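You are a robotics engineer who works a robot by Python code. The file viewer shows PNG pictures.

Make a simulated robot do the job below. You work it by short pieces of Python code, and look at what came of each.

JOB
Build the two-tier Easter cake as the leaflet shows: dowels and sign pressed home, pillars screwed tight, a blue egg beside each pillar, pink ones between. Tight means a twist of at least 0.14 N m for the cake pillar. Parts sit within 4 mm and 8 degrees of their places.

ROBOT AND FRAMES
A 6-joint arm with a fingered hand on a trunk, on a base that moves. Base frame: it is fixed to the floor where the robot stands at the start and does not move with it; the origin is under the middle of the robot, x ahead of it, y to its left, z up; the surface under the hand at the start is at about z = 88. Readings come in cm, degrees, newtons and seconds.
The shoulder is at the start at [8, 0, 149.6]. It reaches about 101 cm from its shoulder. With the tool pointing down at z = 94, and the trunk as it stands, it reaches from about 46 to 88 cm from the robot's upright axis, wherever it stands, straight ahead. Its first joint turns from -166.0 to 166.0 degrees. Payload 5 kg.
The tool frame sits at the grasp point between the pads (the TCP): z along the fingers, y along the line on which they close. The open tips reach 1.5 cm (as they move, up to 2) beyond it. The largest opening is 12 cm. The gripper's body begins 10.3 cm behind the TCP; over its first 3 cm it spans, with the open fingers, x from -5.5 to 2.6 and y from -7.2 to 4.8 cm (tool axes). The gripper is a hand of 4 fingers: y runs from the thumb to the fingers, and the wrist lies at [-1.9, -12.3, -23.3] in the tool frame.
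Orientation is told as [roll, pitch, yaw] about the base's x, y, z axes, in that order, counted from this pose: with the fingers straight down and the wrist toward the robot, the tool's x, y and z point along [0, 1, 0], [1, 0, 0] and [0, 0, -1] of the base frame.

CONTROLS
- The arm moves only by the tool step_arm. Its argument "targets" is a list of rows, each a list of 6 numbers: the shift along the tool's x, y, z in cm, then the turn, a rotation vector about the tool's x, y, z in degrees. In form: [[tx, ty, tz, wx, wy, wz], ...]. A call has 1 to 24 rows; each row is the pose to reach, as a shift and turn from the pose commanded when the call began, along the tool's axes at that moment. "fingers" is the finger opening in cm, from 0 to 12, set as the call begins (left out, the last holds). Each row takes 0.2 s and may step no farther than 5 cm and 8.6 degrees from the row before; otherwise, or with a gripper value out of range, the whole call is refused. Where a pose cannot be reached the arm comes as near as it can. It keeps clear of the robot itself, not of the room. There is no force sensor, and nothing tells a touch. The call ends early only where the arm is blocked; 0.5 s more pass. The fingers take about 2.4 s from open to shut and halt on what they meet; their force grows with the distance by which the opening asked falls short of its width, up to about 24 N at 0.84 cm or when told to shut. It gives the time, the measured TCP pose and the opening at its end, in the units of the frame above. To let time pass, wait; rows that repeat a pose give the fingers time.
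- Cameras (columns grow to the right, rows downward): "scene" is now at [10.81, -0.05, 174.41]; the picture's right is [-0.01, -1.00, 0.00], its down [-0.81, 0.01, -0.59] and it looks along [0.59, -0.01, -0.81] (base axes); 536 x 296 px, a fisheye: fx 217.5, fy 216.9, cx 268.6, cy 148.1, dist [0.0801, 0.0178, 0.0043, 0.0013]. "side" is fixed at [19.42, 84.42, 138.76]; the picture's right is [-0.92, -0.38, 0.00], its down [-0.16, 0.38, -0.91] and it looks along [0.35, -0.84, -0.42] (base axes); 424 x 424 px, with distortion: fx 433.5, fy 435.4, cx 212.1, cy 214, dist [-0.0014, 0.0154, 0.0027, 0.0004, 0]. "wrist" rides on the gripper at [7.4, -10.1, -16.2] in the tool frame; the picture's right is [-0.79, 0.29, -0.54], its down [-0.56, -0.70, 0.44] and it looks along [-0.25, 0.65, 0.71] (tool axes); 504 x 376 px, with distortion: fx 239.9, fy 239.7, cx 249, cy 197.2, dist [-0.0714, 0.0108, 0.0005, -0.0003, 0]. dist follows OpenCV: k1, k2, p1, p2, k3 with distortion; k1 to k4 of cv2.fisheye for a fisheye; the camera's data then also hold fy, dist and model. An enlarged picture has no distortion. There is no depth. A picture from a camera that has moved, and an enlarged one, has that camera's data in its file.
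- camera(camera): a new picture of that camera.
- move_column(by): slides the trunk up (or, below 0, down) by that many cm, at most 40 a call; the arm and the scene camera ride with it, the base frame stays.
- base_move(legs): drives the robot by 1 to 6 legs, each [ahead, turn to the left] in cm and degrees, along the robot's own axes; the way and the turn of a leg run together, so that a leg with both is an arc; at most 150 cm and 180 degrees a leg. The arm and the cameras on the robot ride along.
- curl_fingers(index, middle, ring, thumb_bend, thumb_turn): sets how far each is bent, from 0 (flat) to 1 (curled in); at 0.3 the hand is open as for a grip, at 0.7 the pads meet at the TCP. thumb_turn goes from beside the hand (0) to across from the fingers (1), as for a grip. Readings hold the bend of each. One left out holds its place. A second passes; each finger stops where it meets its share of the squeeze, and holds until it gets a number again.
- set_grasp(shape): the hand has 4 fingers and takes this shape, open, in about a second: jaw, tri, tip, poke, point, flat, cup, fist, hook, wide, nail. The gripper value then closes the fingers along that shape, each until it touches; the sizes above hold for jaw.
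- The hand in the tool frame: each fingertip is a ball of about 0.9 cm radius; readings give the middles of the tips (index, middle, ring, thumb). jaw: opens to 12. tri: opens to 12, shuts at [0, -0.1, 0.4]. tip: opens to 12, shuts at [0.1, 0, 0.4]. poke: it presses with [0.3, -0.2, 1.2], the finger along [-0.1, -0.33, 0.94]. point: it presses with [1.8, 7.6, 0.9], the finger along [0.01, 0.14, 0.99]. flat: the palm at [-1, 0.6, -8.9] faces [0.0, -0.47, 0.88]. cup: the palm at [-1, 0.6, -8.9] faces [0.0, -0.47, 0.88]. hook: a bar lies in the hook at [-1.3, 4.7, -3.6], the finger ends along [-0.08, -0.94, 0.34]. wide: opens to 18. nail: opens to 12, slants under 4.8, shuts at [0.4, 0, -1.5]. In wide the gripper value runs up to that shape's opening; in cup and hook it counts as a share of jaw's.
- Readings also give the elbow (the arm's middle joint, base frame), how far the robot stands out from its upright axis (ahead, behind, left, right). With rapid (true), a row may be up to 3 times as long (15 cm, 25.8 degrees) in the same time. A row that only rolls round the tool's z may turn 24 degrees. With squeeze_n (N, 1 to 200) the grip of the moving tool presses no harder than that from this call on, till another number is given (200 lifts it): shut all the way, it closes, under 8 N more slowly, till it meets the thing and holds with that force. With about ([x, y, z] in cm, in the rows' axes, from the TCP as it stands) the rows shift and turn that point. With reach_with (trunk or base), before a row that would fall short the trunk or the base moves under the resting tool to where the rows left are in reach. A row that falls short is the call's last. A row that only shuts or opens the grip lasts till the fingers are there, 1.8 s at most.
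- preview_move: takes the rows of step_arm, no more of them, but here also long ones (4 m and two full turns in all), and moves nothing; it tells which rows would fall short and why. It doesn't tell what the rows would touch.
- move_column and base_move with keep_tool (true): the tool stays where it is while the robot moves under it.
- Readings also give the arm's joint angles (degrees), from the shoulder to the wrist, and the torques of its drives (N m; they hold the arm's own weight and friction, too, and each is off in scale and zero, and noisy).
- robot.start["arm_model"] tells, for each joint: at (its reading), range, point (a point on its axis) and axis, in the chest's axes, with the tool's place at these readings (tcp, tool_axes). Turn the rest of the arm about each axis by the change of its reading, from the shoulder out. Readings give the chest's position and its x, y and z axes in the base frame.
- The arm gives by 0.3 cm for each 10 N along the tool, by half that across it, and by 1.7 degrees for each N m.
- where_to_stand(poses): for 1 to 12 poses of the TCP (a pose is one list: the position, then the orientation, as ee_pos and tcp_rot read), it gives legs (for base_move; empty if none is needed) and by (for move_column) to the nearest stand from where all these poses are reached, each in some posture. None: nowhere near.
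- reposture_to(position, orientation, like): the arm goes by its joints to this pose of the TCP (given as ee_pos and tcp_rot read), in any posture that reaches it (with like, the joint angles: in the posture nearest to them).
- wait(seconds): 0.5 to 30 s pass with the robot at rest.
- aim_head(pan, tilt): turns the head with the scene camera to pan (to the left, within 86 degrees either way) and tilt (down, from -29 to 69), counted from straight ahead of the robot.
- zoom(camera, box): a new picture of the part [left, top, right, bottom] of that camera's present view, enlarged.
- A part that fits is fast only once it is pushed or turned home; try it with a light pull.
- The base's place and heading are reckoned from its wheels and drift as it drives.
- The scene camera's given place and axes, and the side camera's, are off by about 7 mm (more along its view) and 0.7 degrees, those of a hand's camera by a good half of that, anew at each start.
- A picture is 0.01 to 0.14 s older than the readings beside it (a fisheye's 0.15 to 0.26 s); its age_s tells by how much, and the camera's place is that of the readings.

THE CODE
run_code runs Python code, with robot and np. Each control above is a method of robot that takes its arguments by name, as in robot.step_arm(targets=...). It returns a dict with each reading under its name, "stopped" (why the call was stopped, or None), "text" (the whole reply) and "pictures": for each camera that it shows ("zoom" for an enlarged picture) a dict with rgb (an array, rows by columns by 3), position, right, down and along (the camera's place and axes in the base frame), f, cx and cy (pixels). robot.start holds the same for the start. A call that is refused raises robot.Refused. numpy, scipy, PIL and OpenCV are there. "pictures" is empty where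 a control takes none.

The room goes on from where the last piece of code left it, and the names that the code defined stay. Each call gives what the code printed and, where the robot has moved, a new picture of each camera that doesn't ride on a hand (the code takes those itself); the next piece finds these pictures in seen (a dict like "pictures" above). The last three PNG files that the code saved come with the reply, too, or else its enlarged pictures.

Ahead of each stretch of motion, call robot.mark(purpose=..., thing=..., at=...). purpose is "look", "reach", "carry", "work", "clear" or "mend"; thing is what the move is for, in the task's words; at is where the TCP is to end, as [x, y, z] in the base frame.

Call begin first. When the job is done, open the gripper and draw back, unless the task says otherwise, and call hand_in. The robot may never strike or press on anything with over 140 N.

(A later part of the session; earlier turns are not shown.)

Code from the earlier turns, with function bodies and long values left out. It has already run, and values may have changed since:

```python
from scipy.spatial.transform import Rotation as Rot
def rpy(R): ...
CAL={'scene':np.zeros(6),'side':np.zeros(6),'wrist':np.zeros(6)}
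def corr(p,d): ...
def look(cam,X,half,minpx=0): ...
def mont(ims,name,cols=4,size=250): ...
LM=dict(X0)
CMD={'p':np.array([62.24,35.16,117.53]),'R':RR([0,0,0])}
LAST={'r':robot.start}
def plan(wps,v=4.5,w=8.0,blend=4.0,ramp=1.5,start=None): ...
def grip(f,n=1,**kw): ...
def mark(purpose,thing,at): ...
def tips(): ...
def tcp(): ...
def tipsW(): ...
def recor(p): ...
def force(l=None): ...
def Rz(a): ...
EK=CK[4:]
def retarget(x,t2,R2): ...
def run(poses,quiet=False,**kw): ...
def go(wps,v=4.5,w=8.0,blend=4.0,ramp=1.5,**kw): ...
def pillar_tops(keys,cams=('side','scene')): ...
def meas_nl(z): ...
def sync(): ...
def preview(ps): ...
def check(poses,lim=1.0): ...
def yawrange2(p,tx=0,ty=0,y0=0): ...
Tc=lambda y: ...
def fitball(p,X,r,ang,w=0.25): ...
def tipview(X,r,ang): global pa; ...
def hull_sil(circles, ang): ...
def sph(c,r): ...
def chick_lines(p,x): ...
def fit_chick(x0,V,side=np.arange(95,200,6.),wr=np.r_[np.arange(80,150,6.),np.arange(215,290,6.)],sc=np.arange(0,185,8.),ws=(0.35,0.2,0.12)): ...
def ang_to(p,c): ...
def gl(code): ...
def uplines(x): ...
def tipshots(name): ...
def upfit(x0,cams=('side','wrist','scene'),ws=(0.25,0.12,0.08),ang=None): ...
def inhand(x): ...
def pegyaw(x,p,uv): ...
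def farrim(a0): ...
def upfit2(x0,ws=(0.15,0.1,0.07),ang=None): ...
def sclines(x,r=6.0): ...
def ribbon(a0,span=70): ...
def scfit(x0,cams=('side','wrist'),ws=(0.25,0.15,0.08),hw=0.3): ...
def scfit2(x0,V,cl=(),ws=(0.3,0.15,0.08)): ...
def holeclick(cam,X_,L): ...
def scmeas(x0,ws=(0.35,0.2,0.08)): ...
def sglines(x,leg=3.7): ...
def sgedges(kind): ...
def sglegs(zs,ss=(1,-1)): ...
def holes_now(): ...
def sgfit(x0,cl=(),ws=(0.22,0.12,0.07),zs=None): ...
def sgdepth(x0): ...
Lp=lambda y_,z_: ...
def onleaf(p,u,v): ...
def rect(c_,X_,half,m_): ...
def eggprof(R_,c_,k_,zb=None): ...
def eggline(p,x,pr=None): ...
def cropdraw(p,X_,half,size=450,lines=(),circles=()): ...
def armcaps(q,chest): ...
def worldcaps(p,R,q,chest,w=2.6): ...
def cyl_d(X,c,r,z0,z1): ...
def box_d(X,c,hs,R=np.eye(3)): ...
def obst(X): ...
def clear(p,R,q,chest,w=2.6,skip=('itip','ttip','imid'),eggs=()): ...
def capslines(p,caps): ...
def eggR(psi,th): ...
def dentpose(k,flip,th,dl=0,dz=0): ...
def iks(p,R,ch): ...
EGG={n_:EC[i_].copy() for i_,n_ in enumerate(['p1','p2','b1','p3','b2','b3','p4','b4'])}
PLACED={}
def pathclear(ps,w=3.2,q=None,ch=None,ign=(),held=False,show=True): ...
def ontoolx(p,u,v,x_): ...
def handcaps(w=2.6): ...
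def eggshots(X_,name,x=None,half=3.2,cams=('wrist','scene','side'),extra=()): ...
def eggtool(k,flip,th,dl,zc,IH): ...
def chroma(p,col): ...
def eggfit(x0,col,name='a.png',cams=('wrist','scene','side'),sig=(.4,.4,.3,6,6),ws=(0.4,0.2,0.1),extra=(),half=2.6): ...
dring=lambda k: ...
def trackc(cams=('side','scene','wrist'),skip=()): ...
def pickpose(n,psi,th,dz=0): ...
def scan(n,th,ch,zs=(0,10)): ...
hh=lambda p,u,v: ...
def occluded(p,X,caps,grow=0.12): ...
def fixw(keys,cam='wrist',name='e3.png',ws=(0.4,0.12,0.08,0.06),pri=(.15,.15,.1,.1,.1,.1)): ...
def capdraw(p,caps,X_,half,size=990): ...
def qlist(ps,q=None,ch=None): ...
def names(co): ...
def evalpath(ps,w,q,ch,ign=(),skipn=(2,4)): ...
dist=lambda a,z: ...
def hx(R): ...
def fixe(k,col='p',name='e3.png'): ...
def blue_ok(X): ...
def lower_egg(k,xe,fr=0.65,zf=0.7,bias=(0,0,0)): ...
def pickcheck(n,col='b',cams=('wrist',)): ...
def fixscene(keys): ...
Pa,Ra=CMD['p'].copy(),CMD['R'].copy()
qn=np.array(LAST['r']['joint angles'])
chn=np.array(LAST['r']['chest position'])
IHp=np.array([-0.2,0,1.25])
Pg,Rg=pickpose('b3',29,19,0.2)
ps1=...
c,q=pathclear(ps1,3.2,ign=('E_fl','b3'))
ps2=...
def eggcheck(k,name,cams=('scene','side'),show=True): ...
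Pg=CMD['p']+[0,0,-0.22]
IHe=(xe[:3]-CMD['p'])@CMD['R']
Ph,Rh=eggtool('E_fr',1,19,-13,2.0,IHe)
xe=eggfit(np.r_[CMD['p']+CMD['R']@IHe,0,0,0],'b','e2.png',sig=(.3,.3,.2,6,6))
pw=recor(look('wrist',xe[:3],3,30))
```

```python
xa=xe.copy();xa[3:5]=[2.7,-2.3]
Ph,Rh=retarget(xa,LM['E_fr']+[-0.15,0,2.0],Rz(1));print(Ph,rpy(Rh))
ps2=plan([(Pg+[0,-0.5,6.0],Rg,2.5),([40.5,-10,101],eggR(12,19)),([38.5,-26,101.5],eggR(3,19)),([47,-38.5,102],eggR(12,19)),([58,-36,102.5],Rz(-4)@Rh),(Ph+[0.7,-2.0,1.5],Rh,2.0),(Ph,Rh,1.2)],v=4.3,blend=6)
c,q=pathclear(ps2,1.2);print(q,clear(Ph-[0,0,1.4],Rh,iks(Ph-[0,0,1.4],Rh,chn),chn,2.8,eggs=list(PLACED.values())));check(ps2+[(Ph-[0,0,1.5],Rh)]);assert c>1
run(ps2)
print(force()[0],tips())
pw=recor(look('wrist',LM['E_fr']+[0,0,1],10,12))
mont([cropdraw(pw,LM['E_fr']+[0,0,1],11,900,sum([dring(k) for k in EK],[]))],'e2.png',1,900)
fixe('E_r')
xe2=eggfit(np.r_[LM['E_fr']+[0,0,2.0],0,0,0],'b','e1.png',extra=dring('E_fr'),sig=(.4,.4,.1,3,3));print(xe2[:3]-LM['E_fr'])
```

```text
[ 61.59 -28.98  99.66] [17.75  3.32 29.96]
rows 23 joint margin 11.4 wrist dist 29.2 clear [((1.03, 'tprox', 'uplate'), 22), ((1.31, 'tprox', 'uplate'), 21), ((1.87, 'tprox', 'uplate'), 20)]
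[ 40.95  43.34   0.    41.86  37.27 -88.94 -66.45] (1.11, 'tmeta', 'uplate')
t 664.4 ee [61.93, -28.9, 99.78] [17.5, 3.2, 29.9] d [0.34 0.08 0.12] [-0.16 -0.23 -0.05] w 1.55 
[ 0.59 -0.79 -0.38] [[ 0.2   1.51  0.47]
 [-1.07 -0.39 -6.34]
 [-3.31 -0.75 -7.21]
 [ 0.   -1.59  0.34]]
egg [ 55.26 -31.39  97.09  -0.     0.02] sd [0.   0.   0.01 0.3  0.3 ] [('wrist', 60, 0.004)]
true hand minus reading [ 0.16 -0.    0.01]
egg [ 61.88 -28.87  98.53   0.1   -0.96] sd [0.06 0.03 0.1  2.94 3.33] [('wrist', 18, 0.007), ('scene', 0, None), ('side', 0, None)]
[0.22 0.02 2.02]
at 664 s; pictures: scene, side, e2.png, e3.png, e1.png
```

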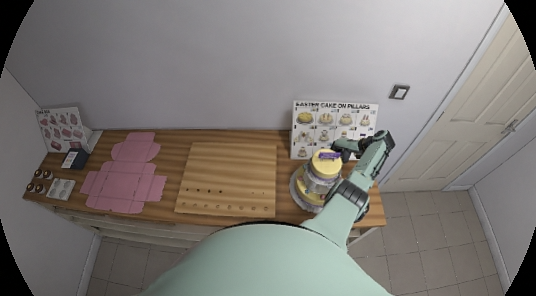

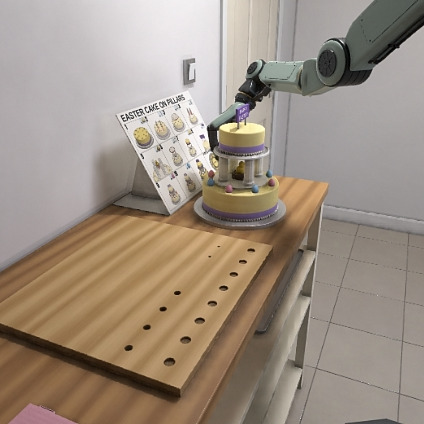

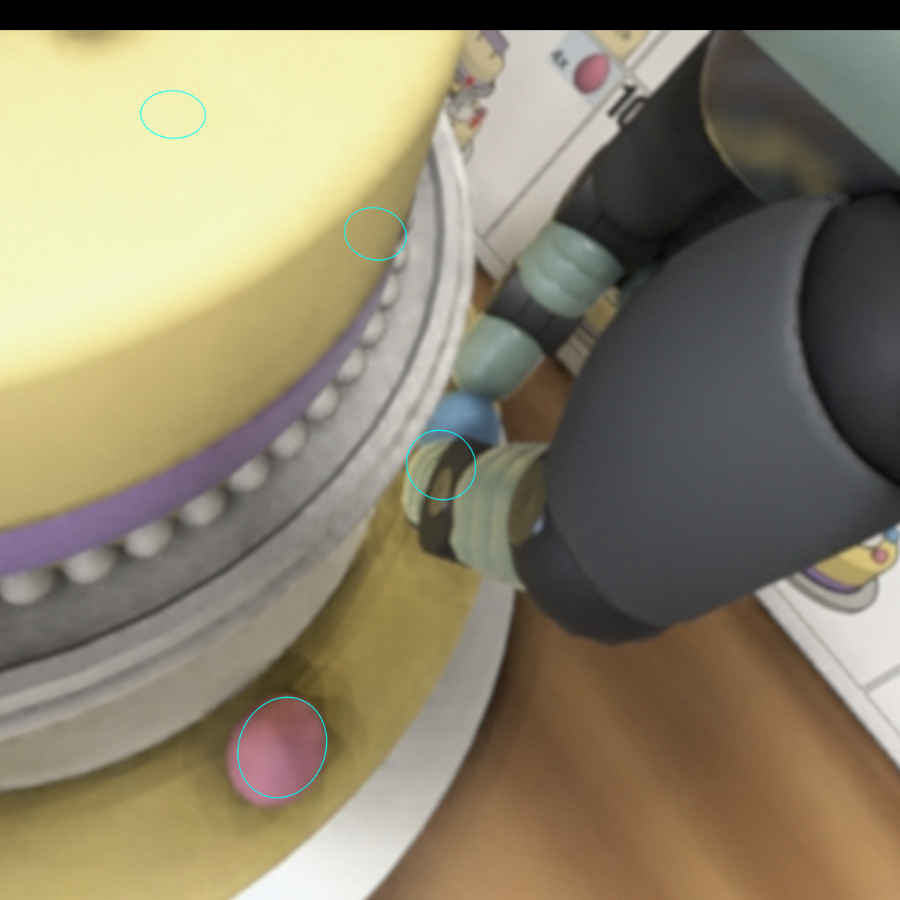

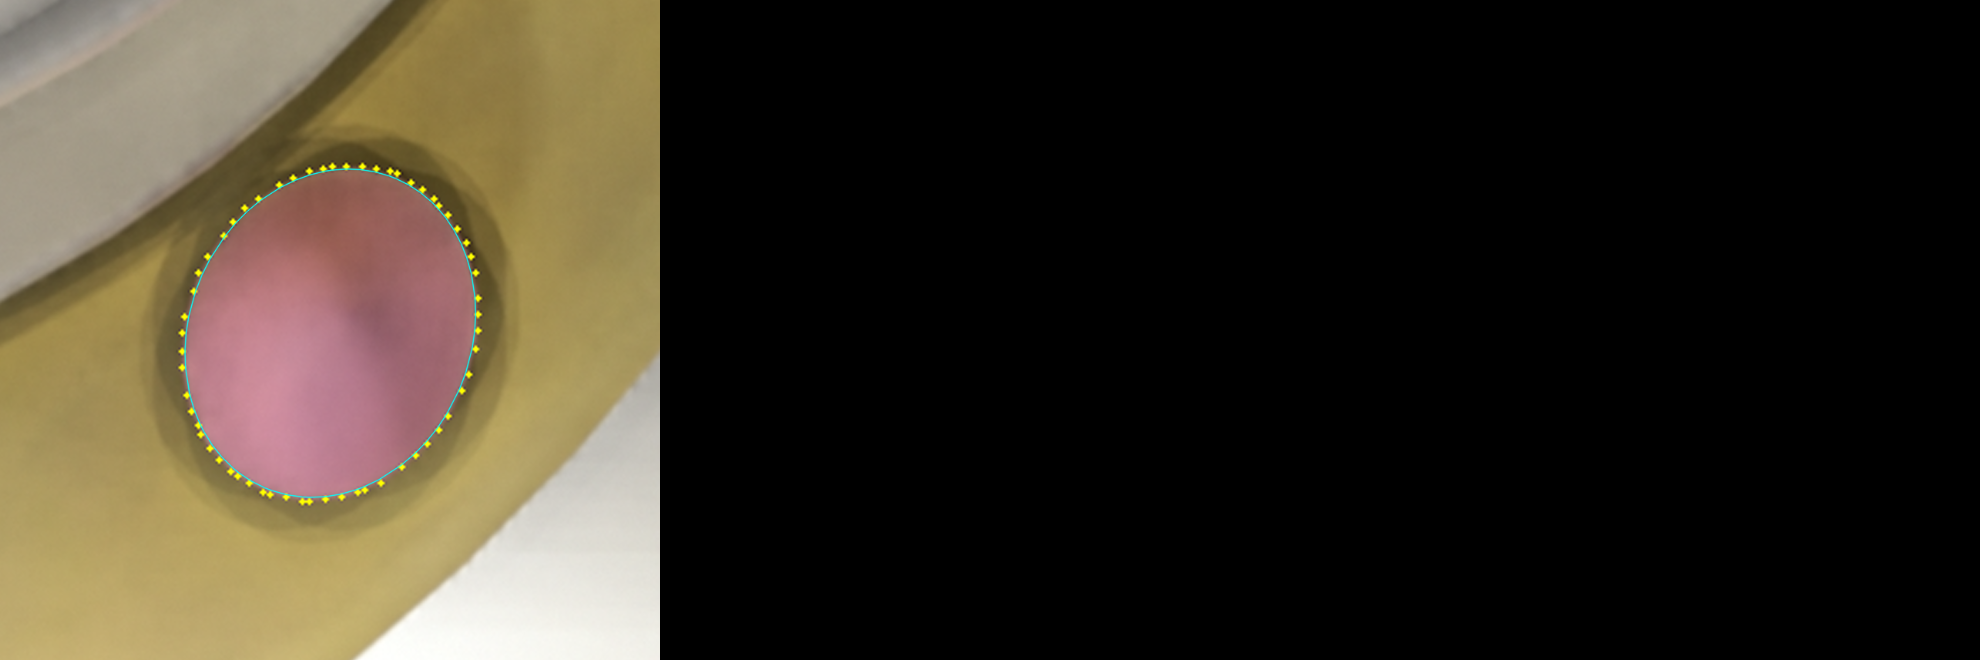

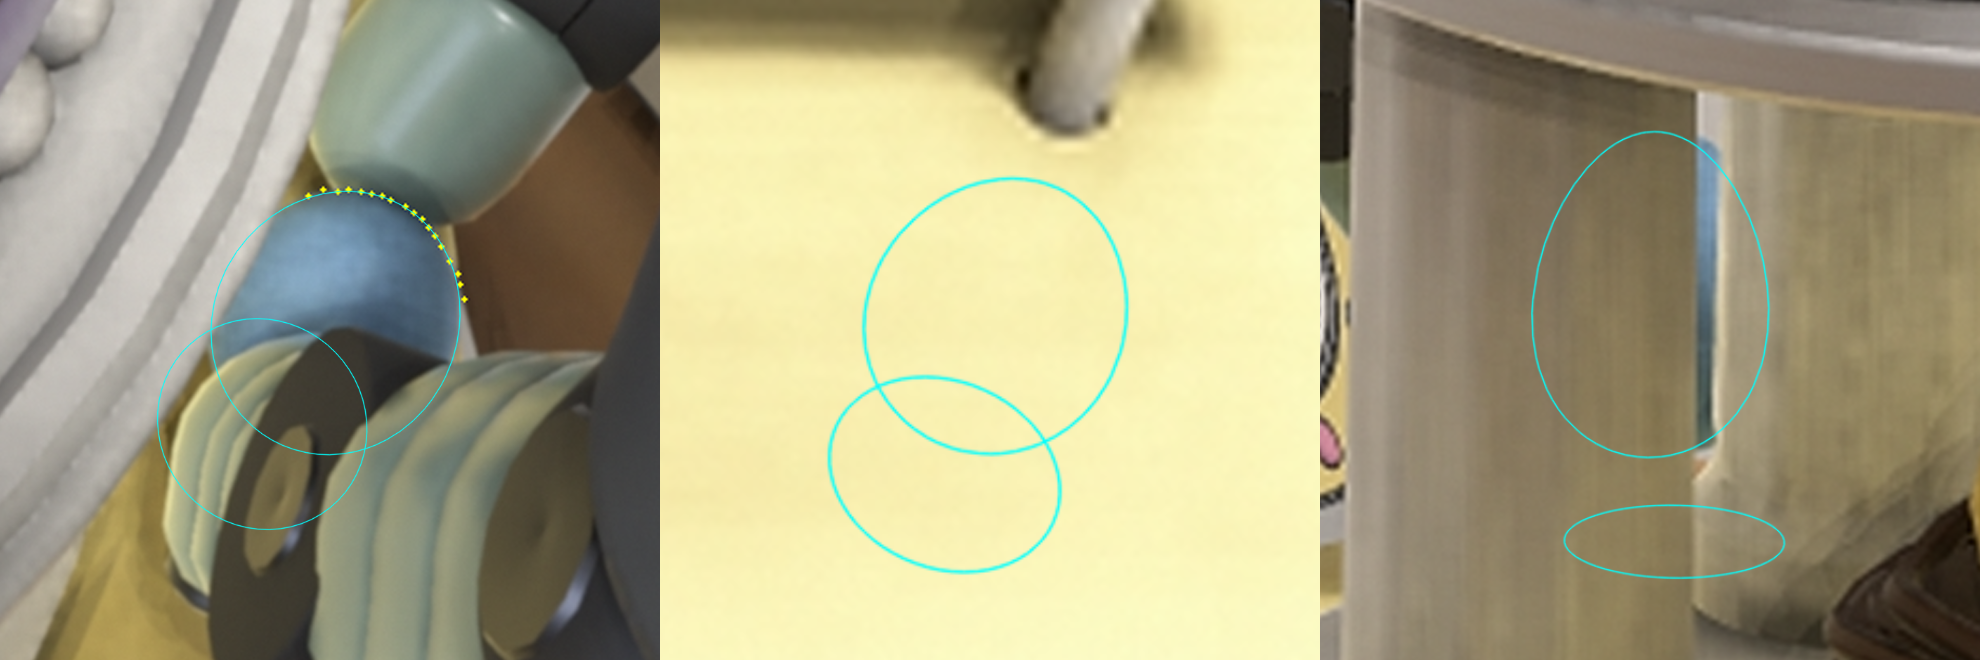

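```python
xa=np.r_[LM['E_fr']+[0.1,0.0,2.04],0,0,0]
lower_egg('E_fr',xa,zf=0.64)
PLACED['E_r']=LM['E_r']+[-0.04,-0.02,0.58]
fixe('E_r')
c0=LM['E_fr']+[0,0,0.66]
x2=eggfit(np.r_[c0,0,0,0],'b','e1.png',extra=dring('E_fr'),sig=(.2,.2,.05,2,2),cams=('wrist','side'));print(x2[:3]-LM['E_fr'])
```

```text
rows 2 joint margin 26.8 wrist dist 64.1 clear [((1.03, 'tmeta', 'uplate'), 0), ((1.08, 'tmeta', 'uplate'), 1)]
t 665.8 ee [61.66, -28.98, 98.48] [17.5, 3.2, 29.9] d [0.17 0.   0.22] [-0.16 -0.23 -0.05] w 1.56 
[ 0.5   0.33 -0.64]
egg [ 55.19 -31.42  97.1    0.     0.02] sd [0.   0.   0.01 0.3  0.3 ] [('wrist', 60, 0.004)]
true hand minus reading [0.18 0.01 0.02]
egg [ 61.73 -28.87  97.18  -0.16  -0.22] sd [0.03 0.02 0.05 1.98 1.98] [('wrist', 18, 0.004), ('side', 0, None)]
[0.07 0.01 0.66]
at 666 s; pictures: scene, side, e3.png, e1.png
```

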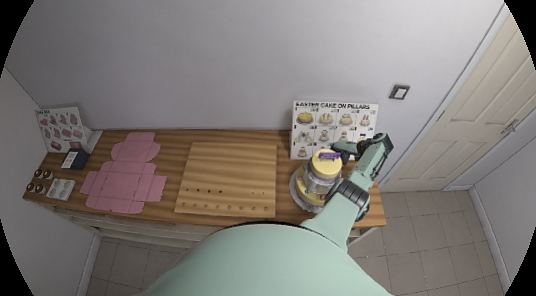

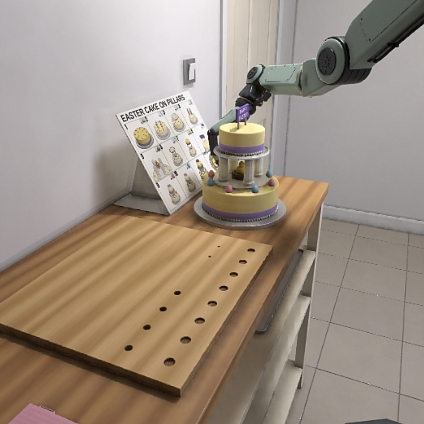

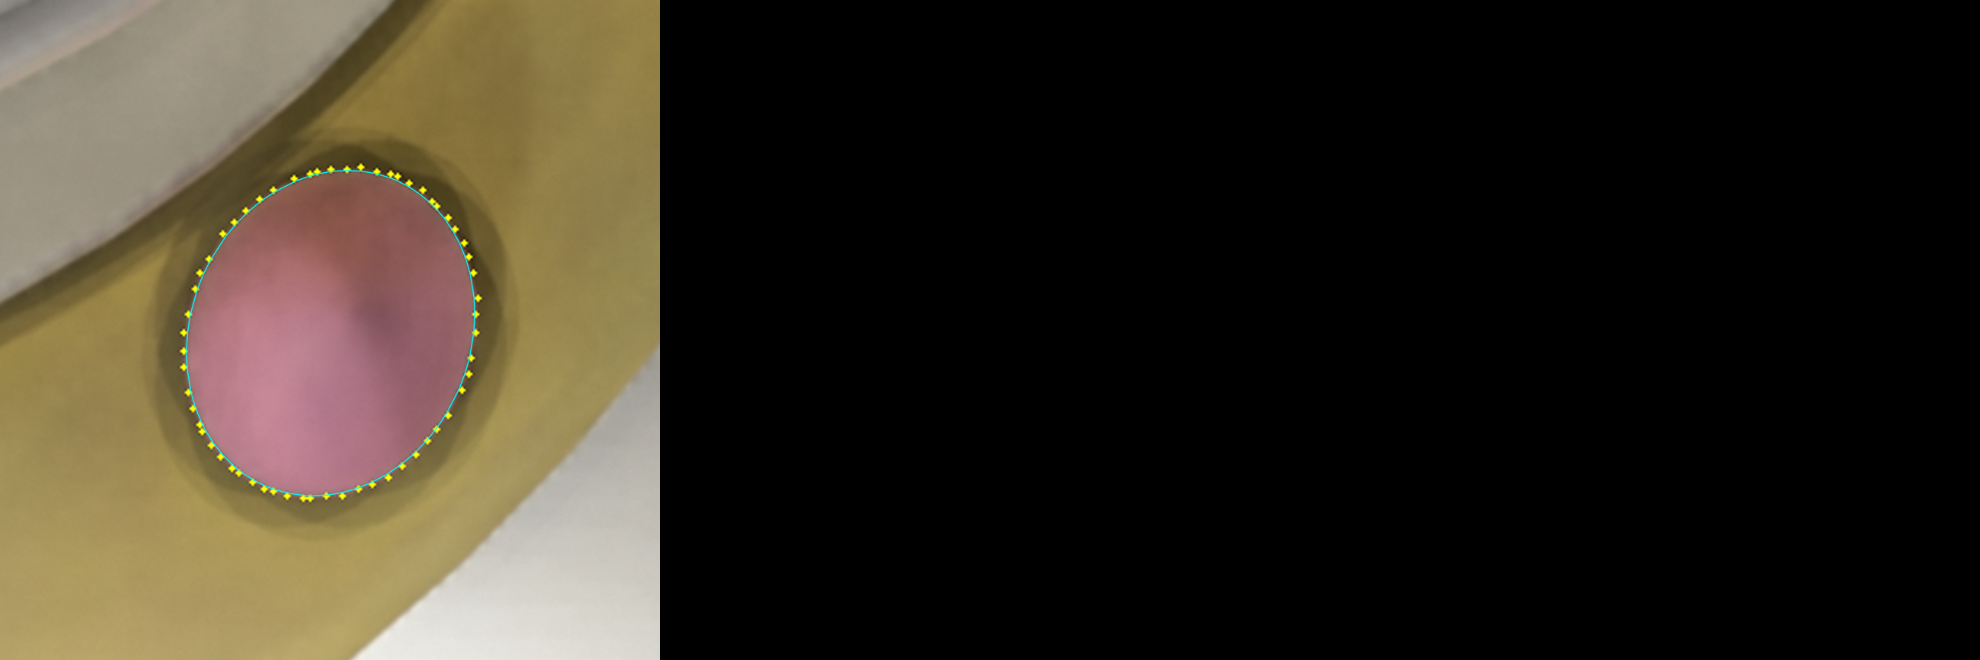

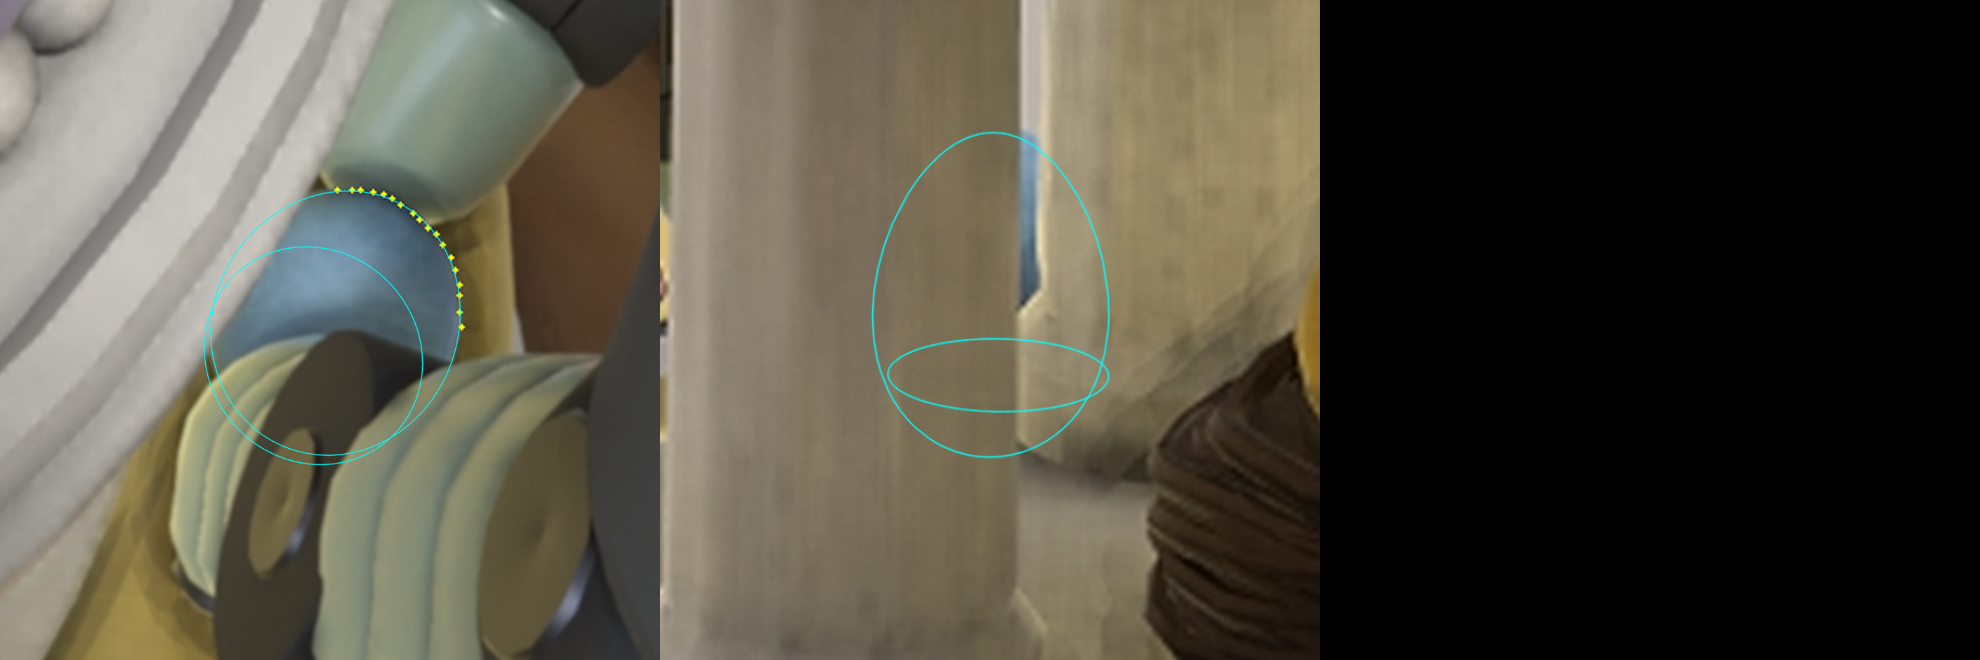

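```python
mark('clear','blue egg',CMD['p'])
grip(2.8)
fixe('E_r')
c0=LM['E_fr']+[0,0,0.58]
x2=eggfit(np.r_[c0,0,0,0],'b','e1.png',extra=dring('E_fr'),sig=(.1,.1,.04,6,6),cams=('wrist','side'));print(x2[:3]-LM['E_fr'])
PLACED['E_fr']=c0
Pa,Ra=CMD['p'].copy(),CMD['R'].copy();qn=np.array(LAST['r']['joint angles'])
for end in [([48,-37.5,102.5],eggR(-10,22)),([46,-35,102.5],eggR(-15,22))]:
    ps1=plan([(Pa+[0.8,-1.3,2.6],Ra,1.1),([57,-36.5,102.5],eggR(20,20)),end],v=4,blend=4)
    pathclear(ps1,3.0,ign=('E_fr',));print(evalpath(ps1,3.0,qn,chn,(),(3,0)),end[0]+end[1]@[7.4,-10.1,-16.2])
```

```text
t 667.2 ee [61.66, -28.99, 98.48] [17.5, 3.2, 29.9] d [ 0.17 -0.01  0.22] [-0.16 -0.23 -0.05] w 2.96 
egg [ 55.2  -31.41  97.1   -0.     0.02] sd [0.   0.   0.01 0.3  0.3 ] [('wrist', 60, 0.002)]
true hand minus reading [0.18 0.   0.02]
egg [ 61.66 -28.95  97.1   -0.2    0.32] sd [0.02 0.01 0.04 2.98 2.97] [('wrist', 25, 0.004), ('side', 0, None)]
[ 0.   -0.06  0.58]
rows 10 joint margin 21.8 wrist dist 52.5 clear [((1.2, 'tmeta', 'uplate'), 0), ((1.64, 'tmeta', 'uplate'), 1), ((2.08, 'tprox', 'uplate'), 2)]
(10, np.float64(21.8), np.float64(52.6), (2.46, 'itip', 'egg')) [ 38.19 -34.97 120.29]
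rows 10 joint margin 21.2 wrist dist 48.0 clear [((1.21, 'tmeta', 'uplate'), 0), ((1.69, 'tmeta', 'uplate'), 1), ((2.27, 'tprox', 'uplate'), 2)]
(10, np.float64(21.2), np.float64(48.0), (3.03, 'itip', 'egg')) [ 36.45 -31.62 120.29]
at 667 s; pictures: scene, side, e3.png, e1.png
```

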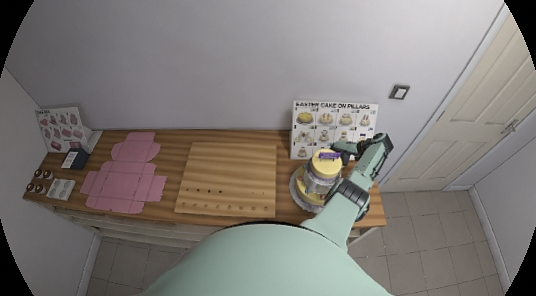

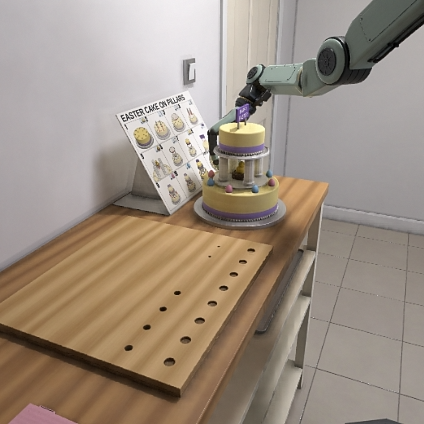

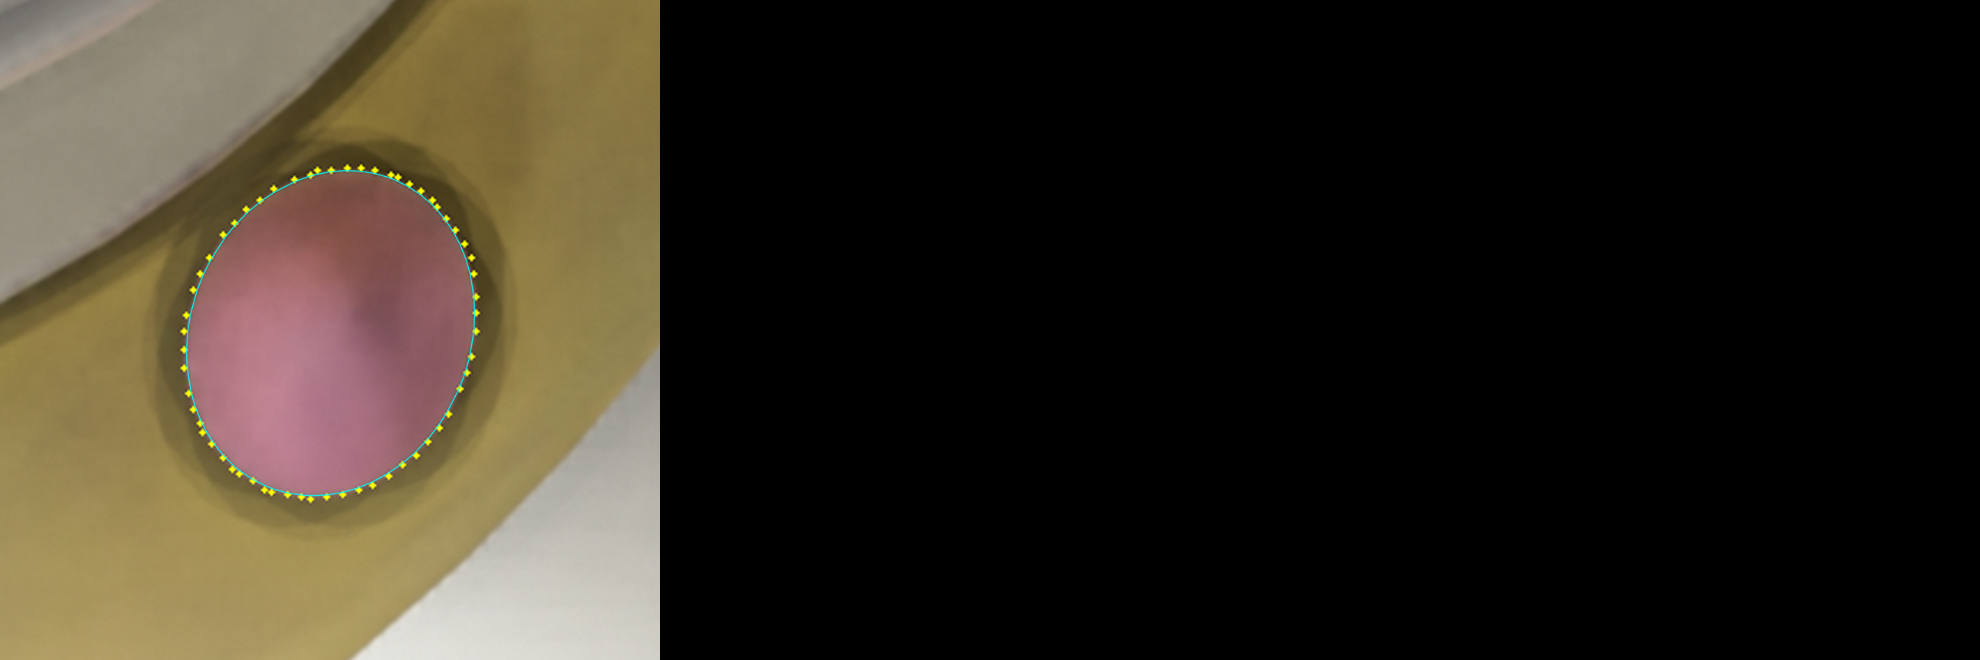

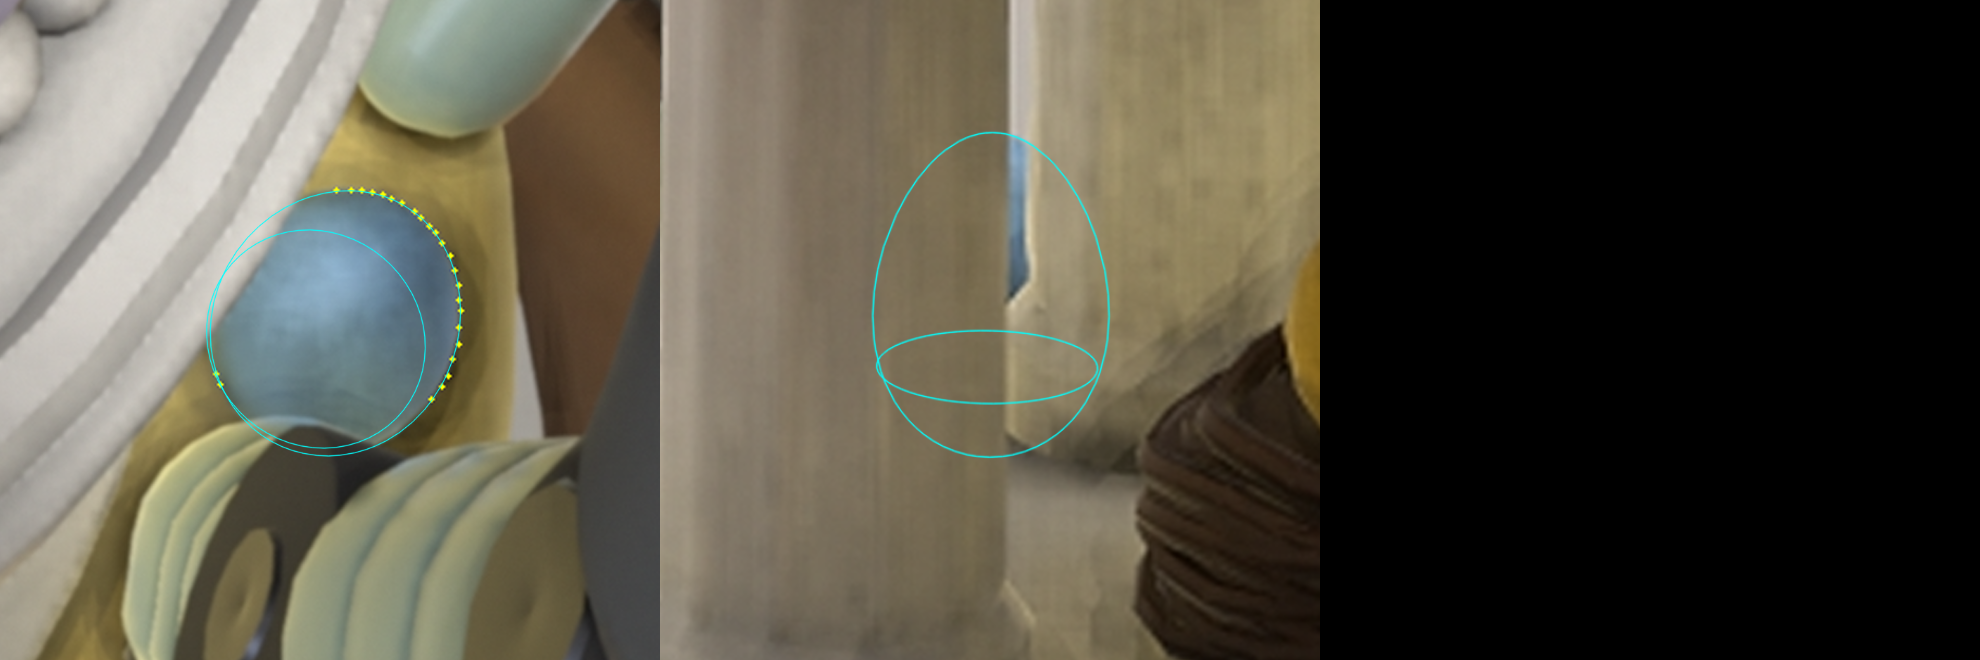

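```python
ps1=plan([(Pa+[0.8,-1.3,2.6],Ra,1.1),([58,-36.5,103],eggR(22,20)),([50,-38,103],eggR(8,22))],v=4,blend=4)
c,q=pathclear(ps1,3.0,ign=('E_fr',));check(ps1);assert c>1
mark('clear','blue egg',ps1[-1][0])
run(ps1)
pw=recor(look('wrist',np.r_[55,-28,98],16,12))
mont([cropdraw(pw,np.r_[55,-28,98],16,1000,sum([dring(k) for k in EK],[]))],'e2.png',1,1000)
fixe('E_r')
x_=eggcheck('E_fr','e1.png',cams=('wrist',))
x_=eggcheck('E_nr','e3.png',cams=('wrist','scene','side'))
```

```text
rows 8 joint margin 17.6 wrist dist 59.0 clear [((1.21, 'tmeta', 'uplate'), 0), ((1.66, 'tmeta', 'uplate'), 1), ((2.14, 'tprox', 'uplate'), 2)]
t 669.3 ee [50.1, -38.07, 103.28] [21.8, -0.5, 7.9] d [ 0.1  -0.07  0.28] [-0.13 -0.52 -0.1 ] w 2.98 
egg [ 55.13 -31.41  97.1    0.04  -0.01] sd [0.01 0.01 0.01 0.3  0.29] [('wrist', 49, 0.002)]
true hand minus reading [ 0.18 -0.03  0.1 ]
egg [ 61.67 -28.94  97.09   0.32   0.2 ] sd [0.04 0.02 0.04 1.24 2.16] [('wrist', 43, 0.004)]
    E_fr [ 0.   -0.05  0.58] tilt [0.32 0.2 ] 0.4
egg [ 49.22 -28.75  97.12   9.03  -3.14] sd [0.01 0.   0.01 1.14 0.95] [('wrist', 60, 0.011), ('scene', 59, 0.012), ('side', 31, 0.01)]
    E_nr [ 0.   -0.01  0.61] tilt [ 9.03 -3.14] 9.6
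at 669 s; pictures: scene, side, e2.png, e1.png, e3.png
```

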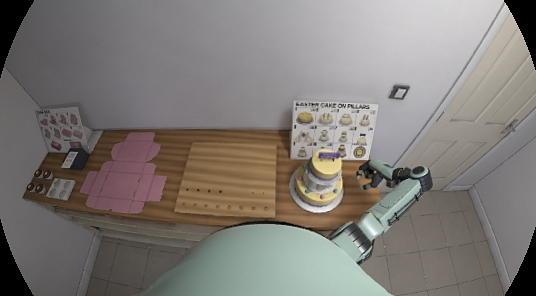

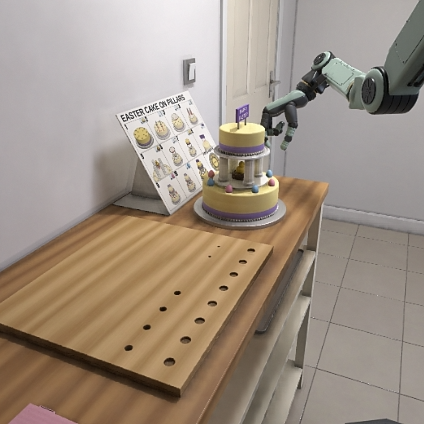

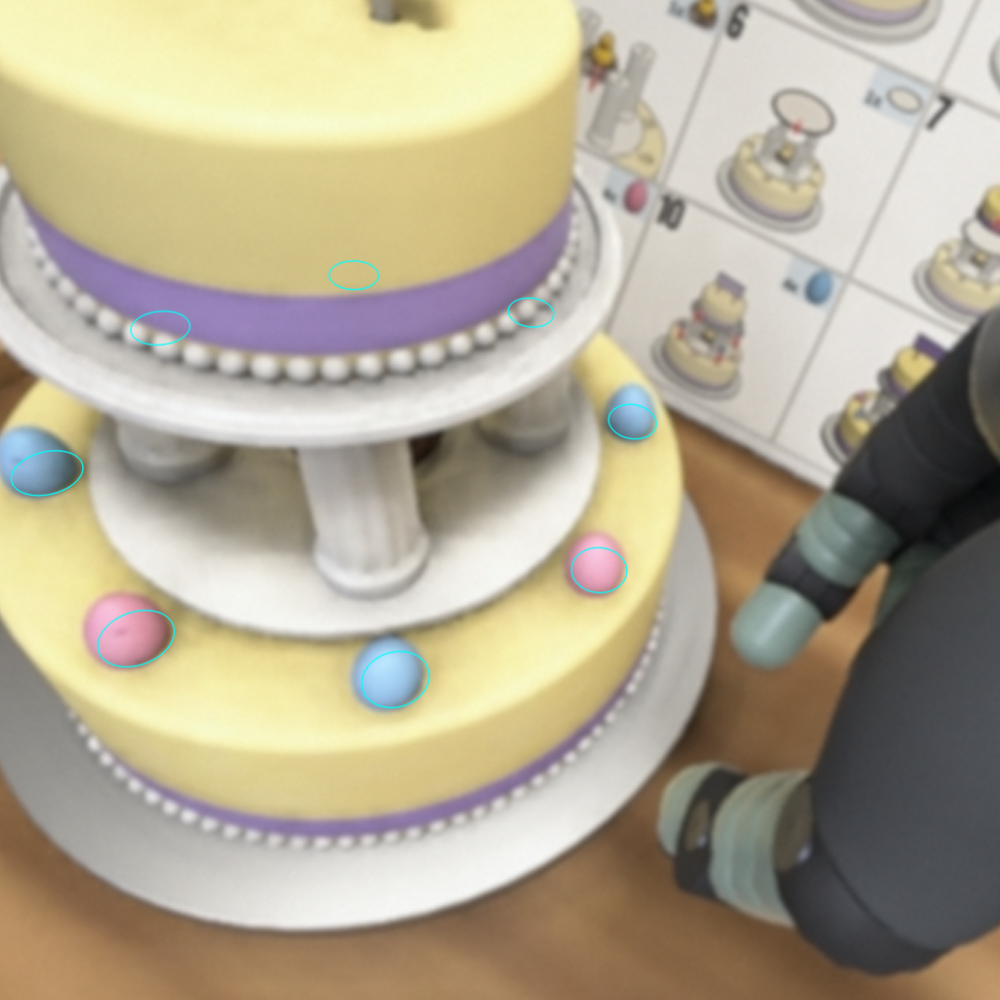

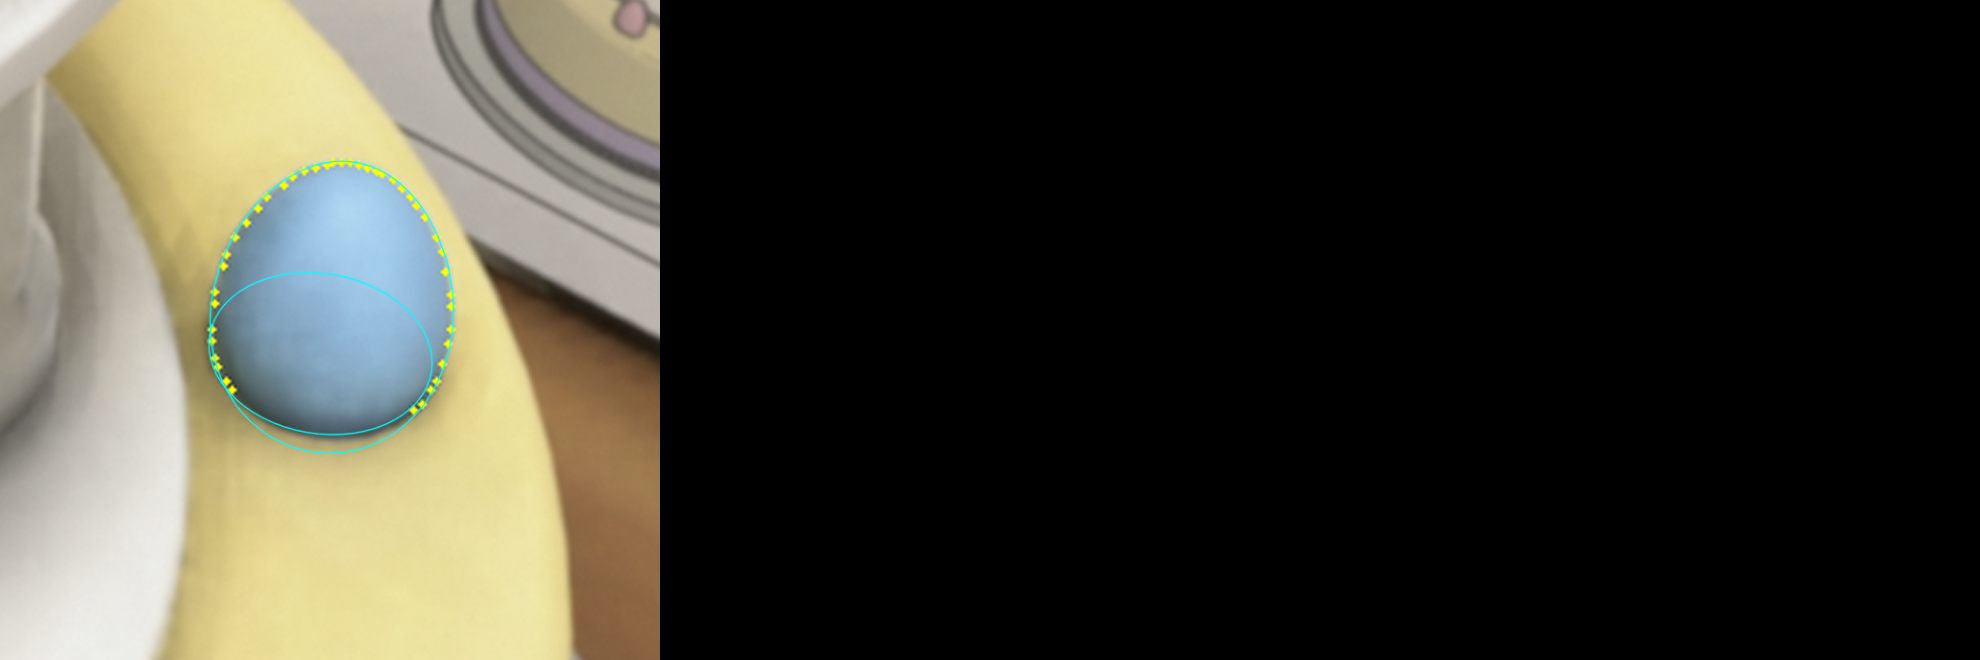

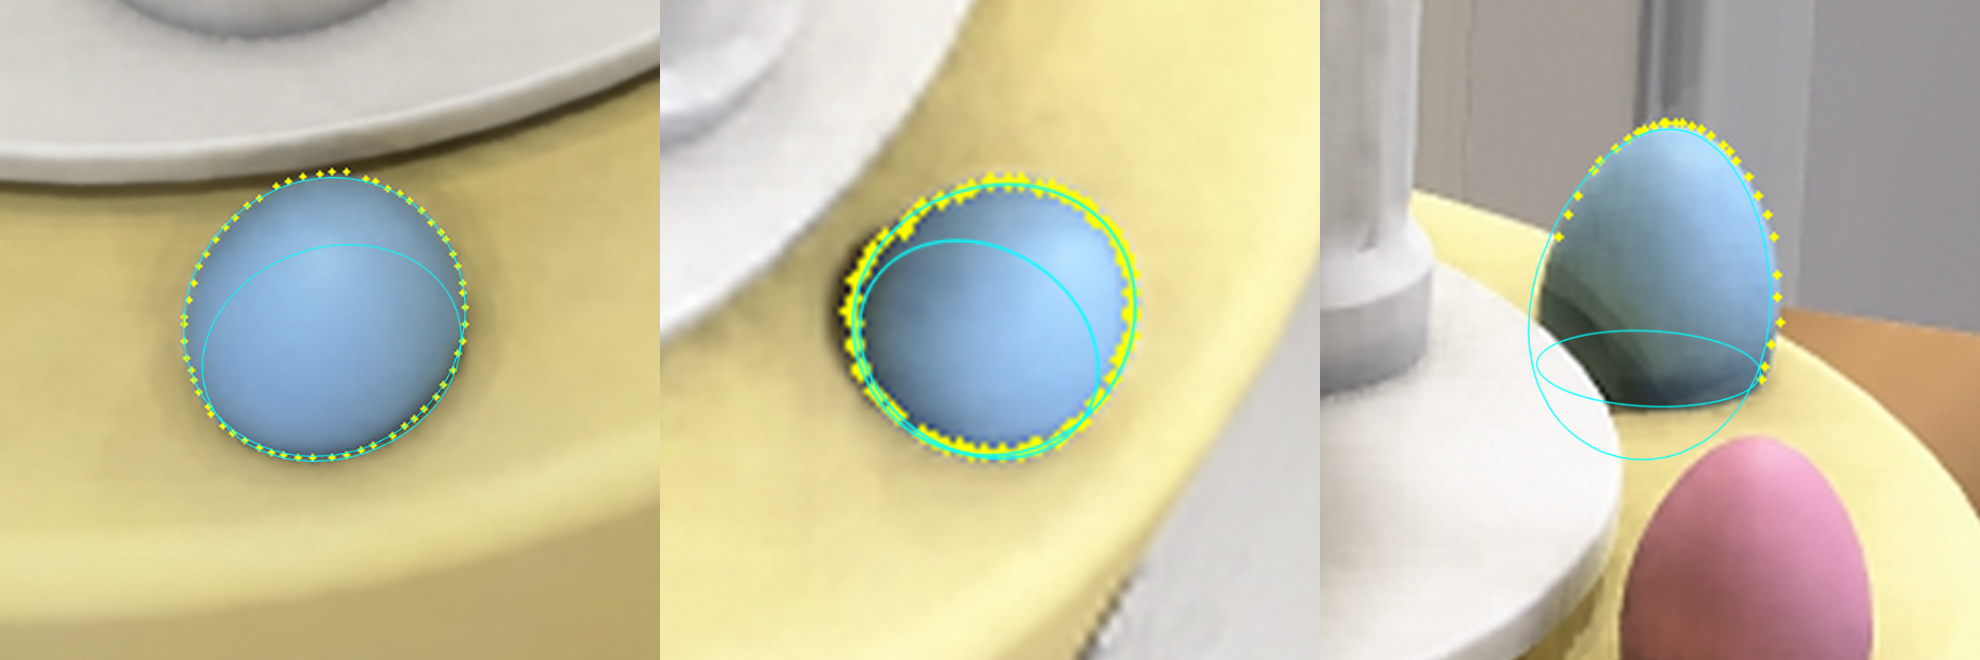

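```python
xn=x_.copy();tv=np.radians([9.0,-3.0,0]);Rt=Rot.from_rotvec(tv).as_matrix();Rhalf=Rot.from_rotvec(tv/2).as_matrix()
Ri=Rhalf@eggR(-48,24);Rf=Rhalf.T@eggR(-48,24);print(rpy(Ri),rpy(Rf))
ce=LM['E_nr']+[-0.02,-0.03,0.6];pinw=ce+Rt@[0,0,0.92]
Pi=pinw-Ri@[0.13,-0.05,0.45]-[0.28,-0.08,0.17]
ps1=plan([(Pi+[-1.6,-2.0,3.6],Ri,3.0),(Pi,Ri,0.9)],v=4,blend=2)
c,q=pathclear(ps1,3.2,ign=('E_nr',));print(evalpath(ps1,3.2,np.array(LAST['r']['joint angles']),chn,(),(0,4)));check(ps1);assert c>1
T0=tips();print([round(float(np.min(np.linalg.norm(p+T0[[0,3]]@R.T+[0.28,-0.08,0.17]-(ce+[0,0,0.4]),axis=1))),2) for p,R in ps1])
mark('mend','blue egg',Pi)
run(ps1)
print(force()[0],tipsW())
fixe('E_n')
pw=look('wrist',ce,2,30); off=recor(pw)['position']-corr(pw,CAL['wrist'])['position']
x_=eggcheck('E_nr','e1.png',cams=('wrist','side','scene'))
p,R=tcp();pin=p+off+R@[0.13,-0.05,0.45];d=ce+Rt@[0,0,0.9]-pin;print('axis minus pinch (tool)',d@R,'world',d)
```

```text
[ 28.13   2.34 -47.92] [ 19.87  -2.34 -47.92]
rows 13 joint margin 18.2 wrist dist 37.3 clear [((1.61, 'itip', 'cake'), 9), ((2.0, 'tprox', 'cake'), 12), ((2.23, 'tprox', 'cake'), 11)]
(13, np.float64(18.3), np.float64(37.4), (1.98, 'ttip', 'egg'))
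[10.46, 9.7, 8.71, 7.8, 6.99, 6.32, 5.76, 4.92, 4.0, 3.36, 2.83, 2.49, 2.42]
t 672.1 ee [48.83, -29.19, 98.27] [28.0, 2.0, -47.8] d [ 0.17 -0.09  0.08] [-0.34 -0.13  0.12] w 2.98 
[-0.56 -0.05  0.15] [[ 50.6  -30.65  97.82]
 [ 45.93 -31.36 102.66]
 [ 43.96 -32.77 102.63]
 [ 47.3  -27.28  98.09]]
egg [ 46.69 -22.38  97.09   0.01  -0.  ] sd [0.   0.   0.01 0.3  0.3 ] [('wrist', 60, 0.004)]
true hand minus reading [ 0.02 -0.1  -0.  ]
egg [ 49.14 -28.78  97.11   9.92   2.59] sd [0.01 0.01 0.02 1.62 1.53] [('wrist', 40, 0.005), ('side', 21, 0.004), ('scene', 0, None)]
    E_nr [-0.07 -0.04  0.6 ] tilt [9.92 2.59] 10.3
axis minus pinch (tool) [ 0.16 -0.02  0.01] world [0.1  0.11 0.07]
at 672 s; pictures: scene, side, e3.png, e1.png
```

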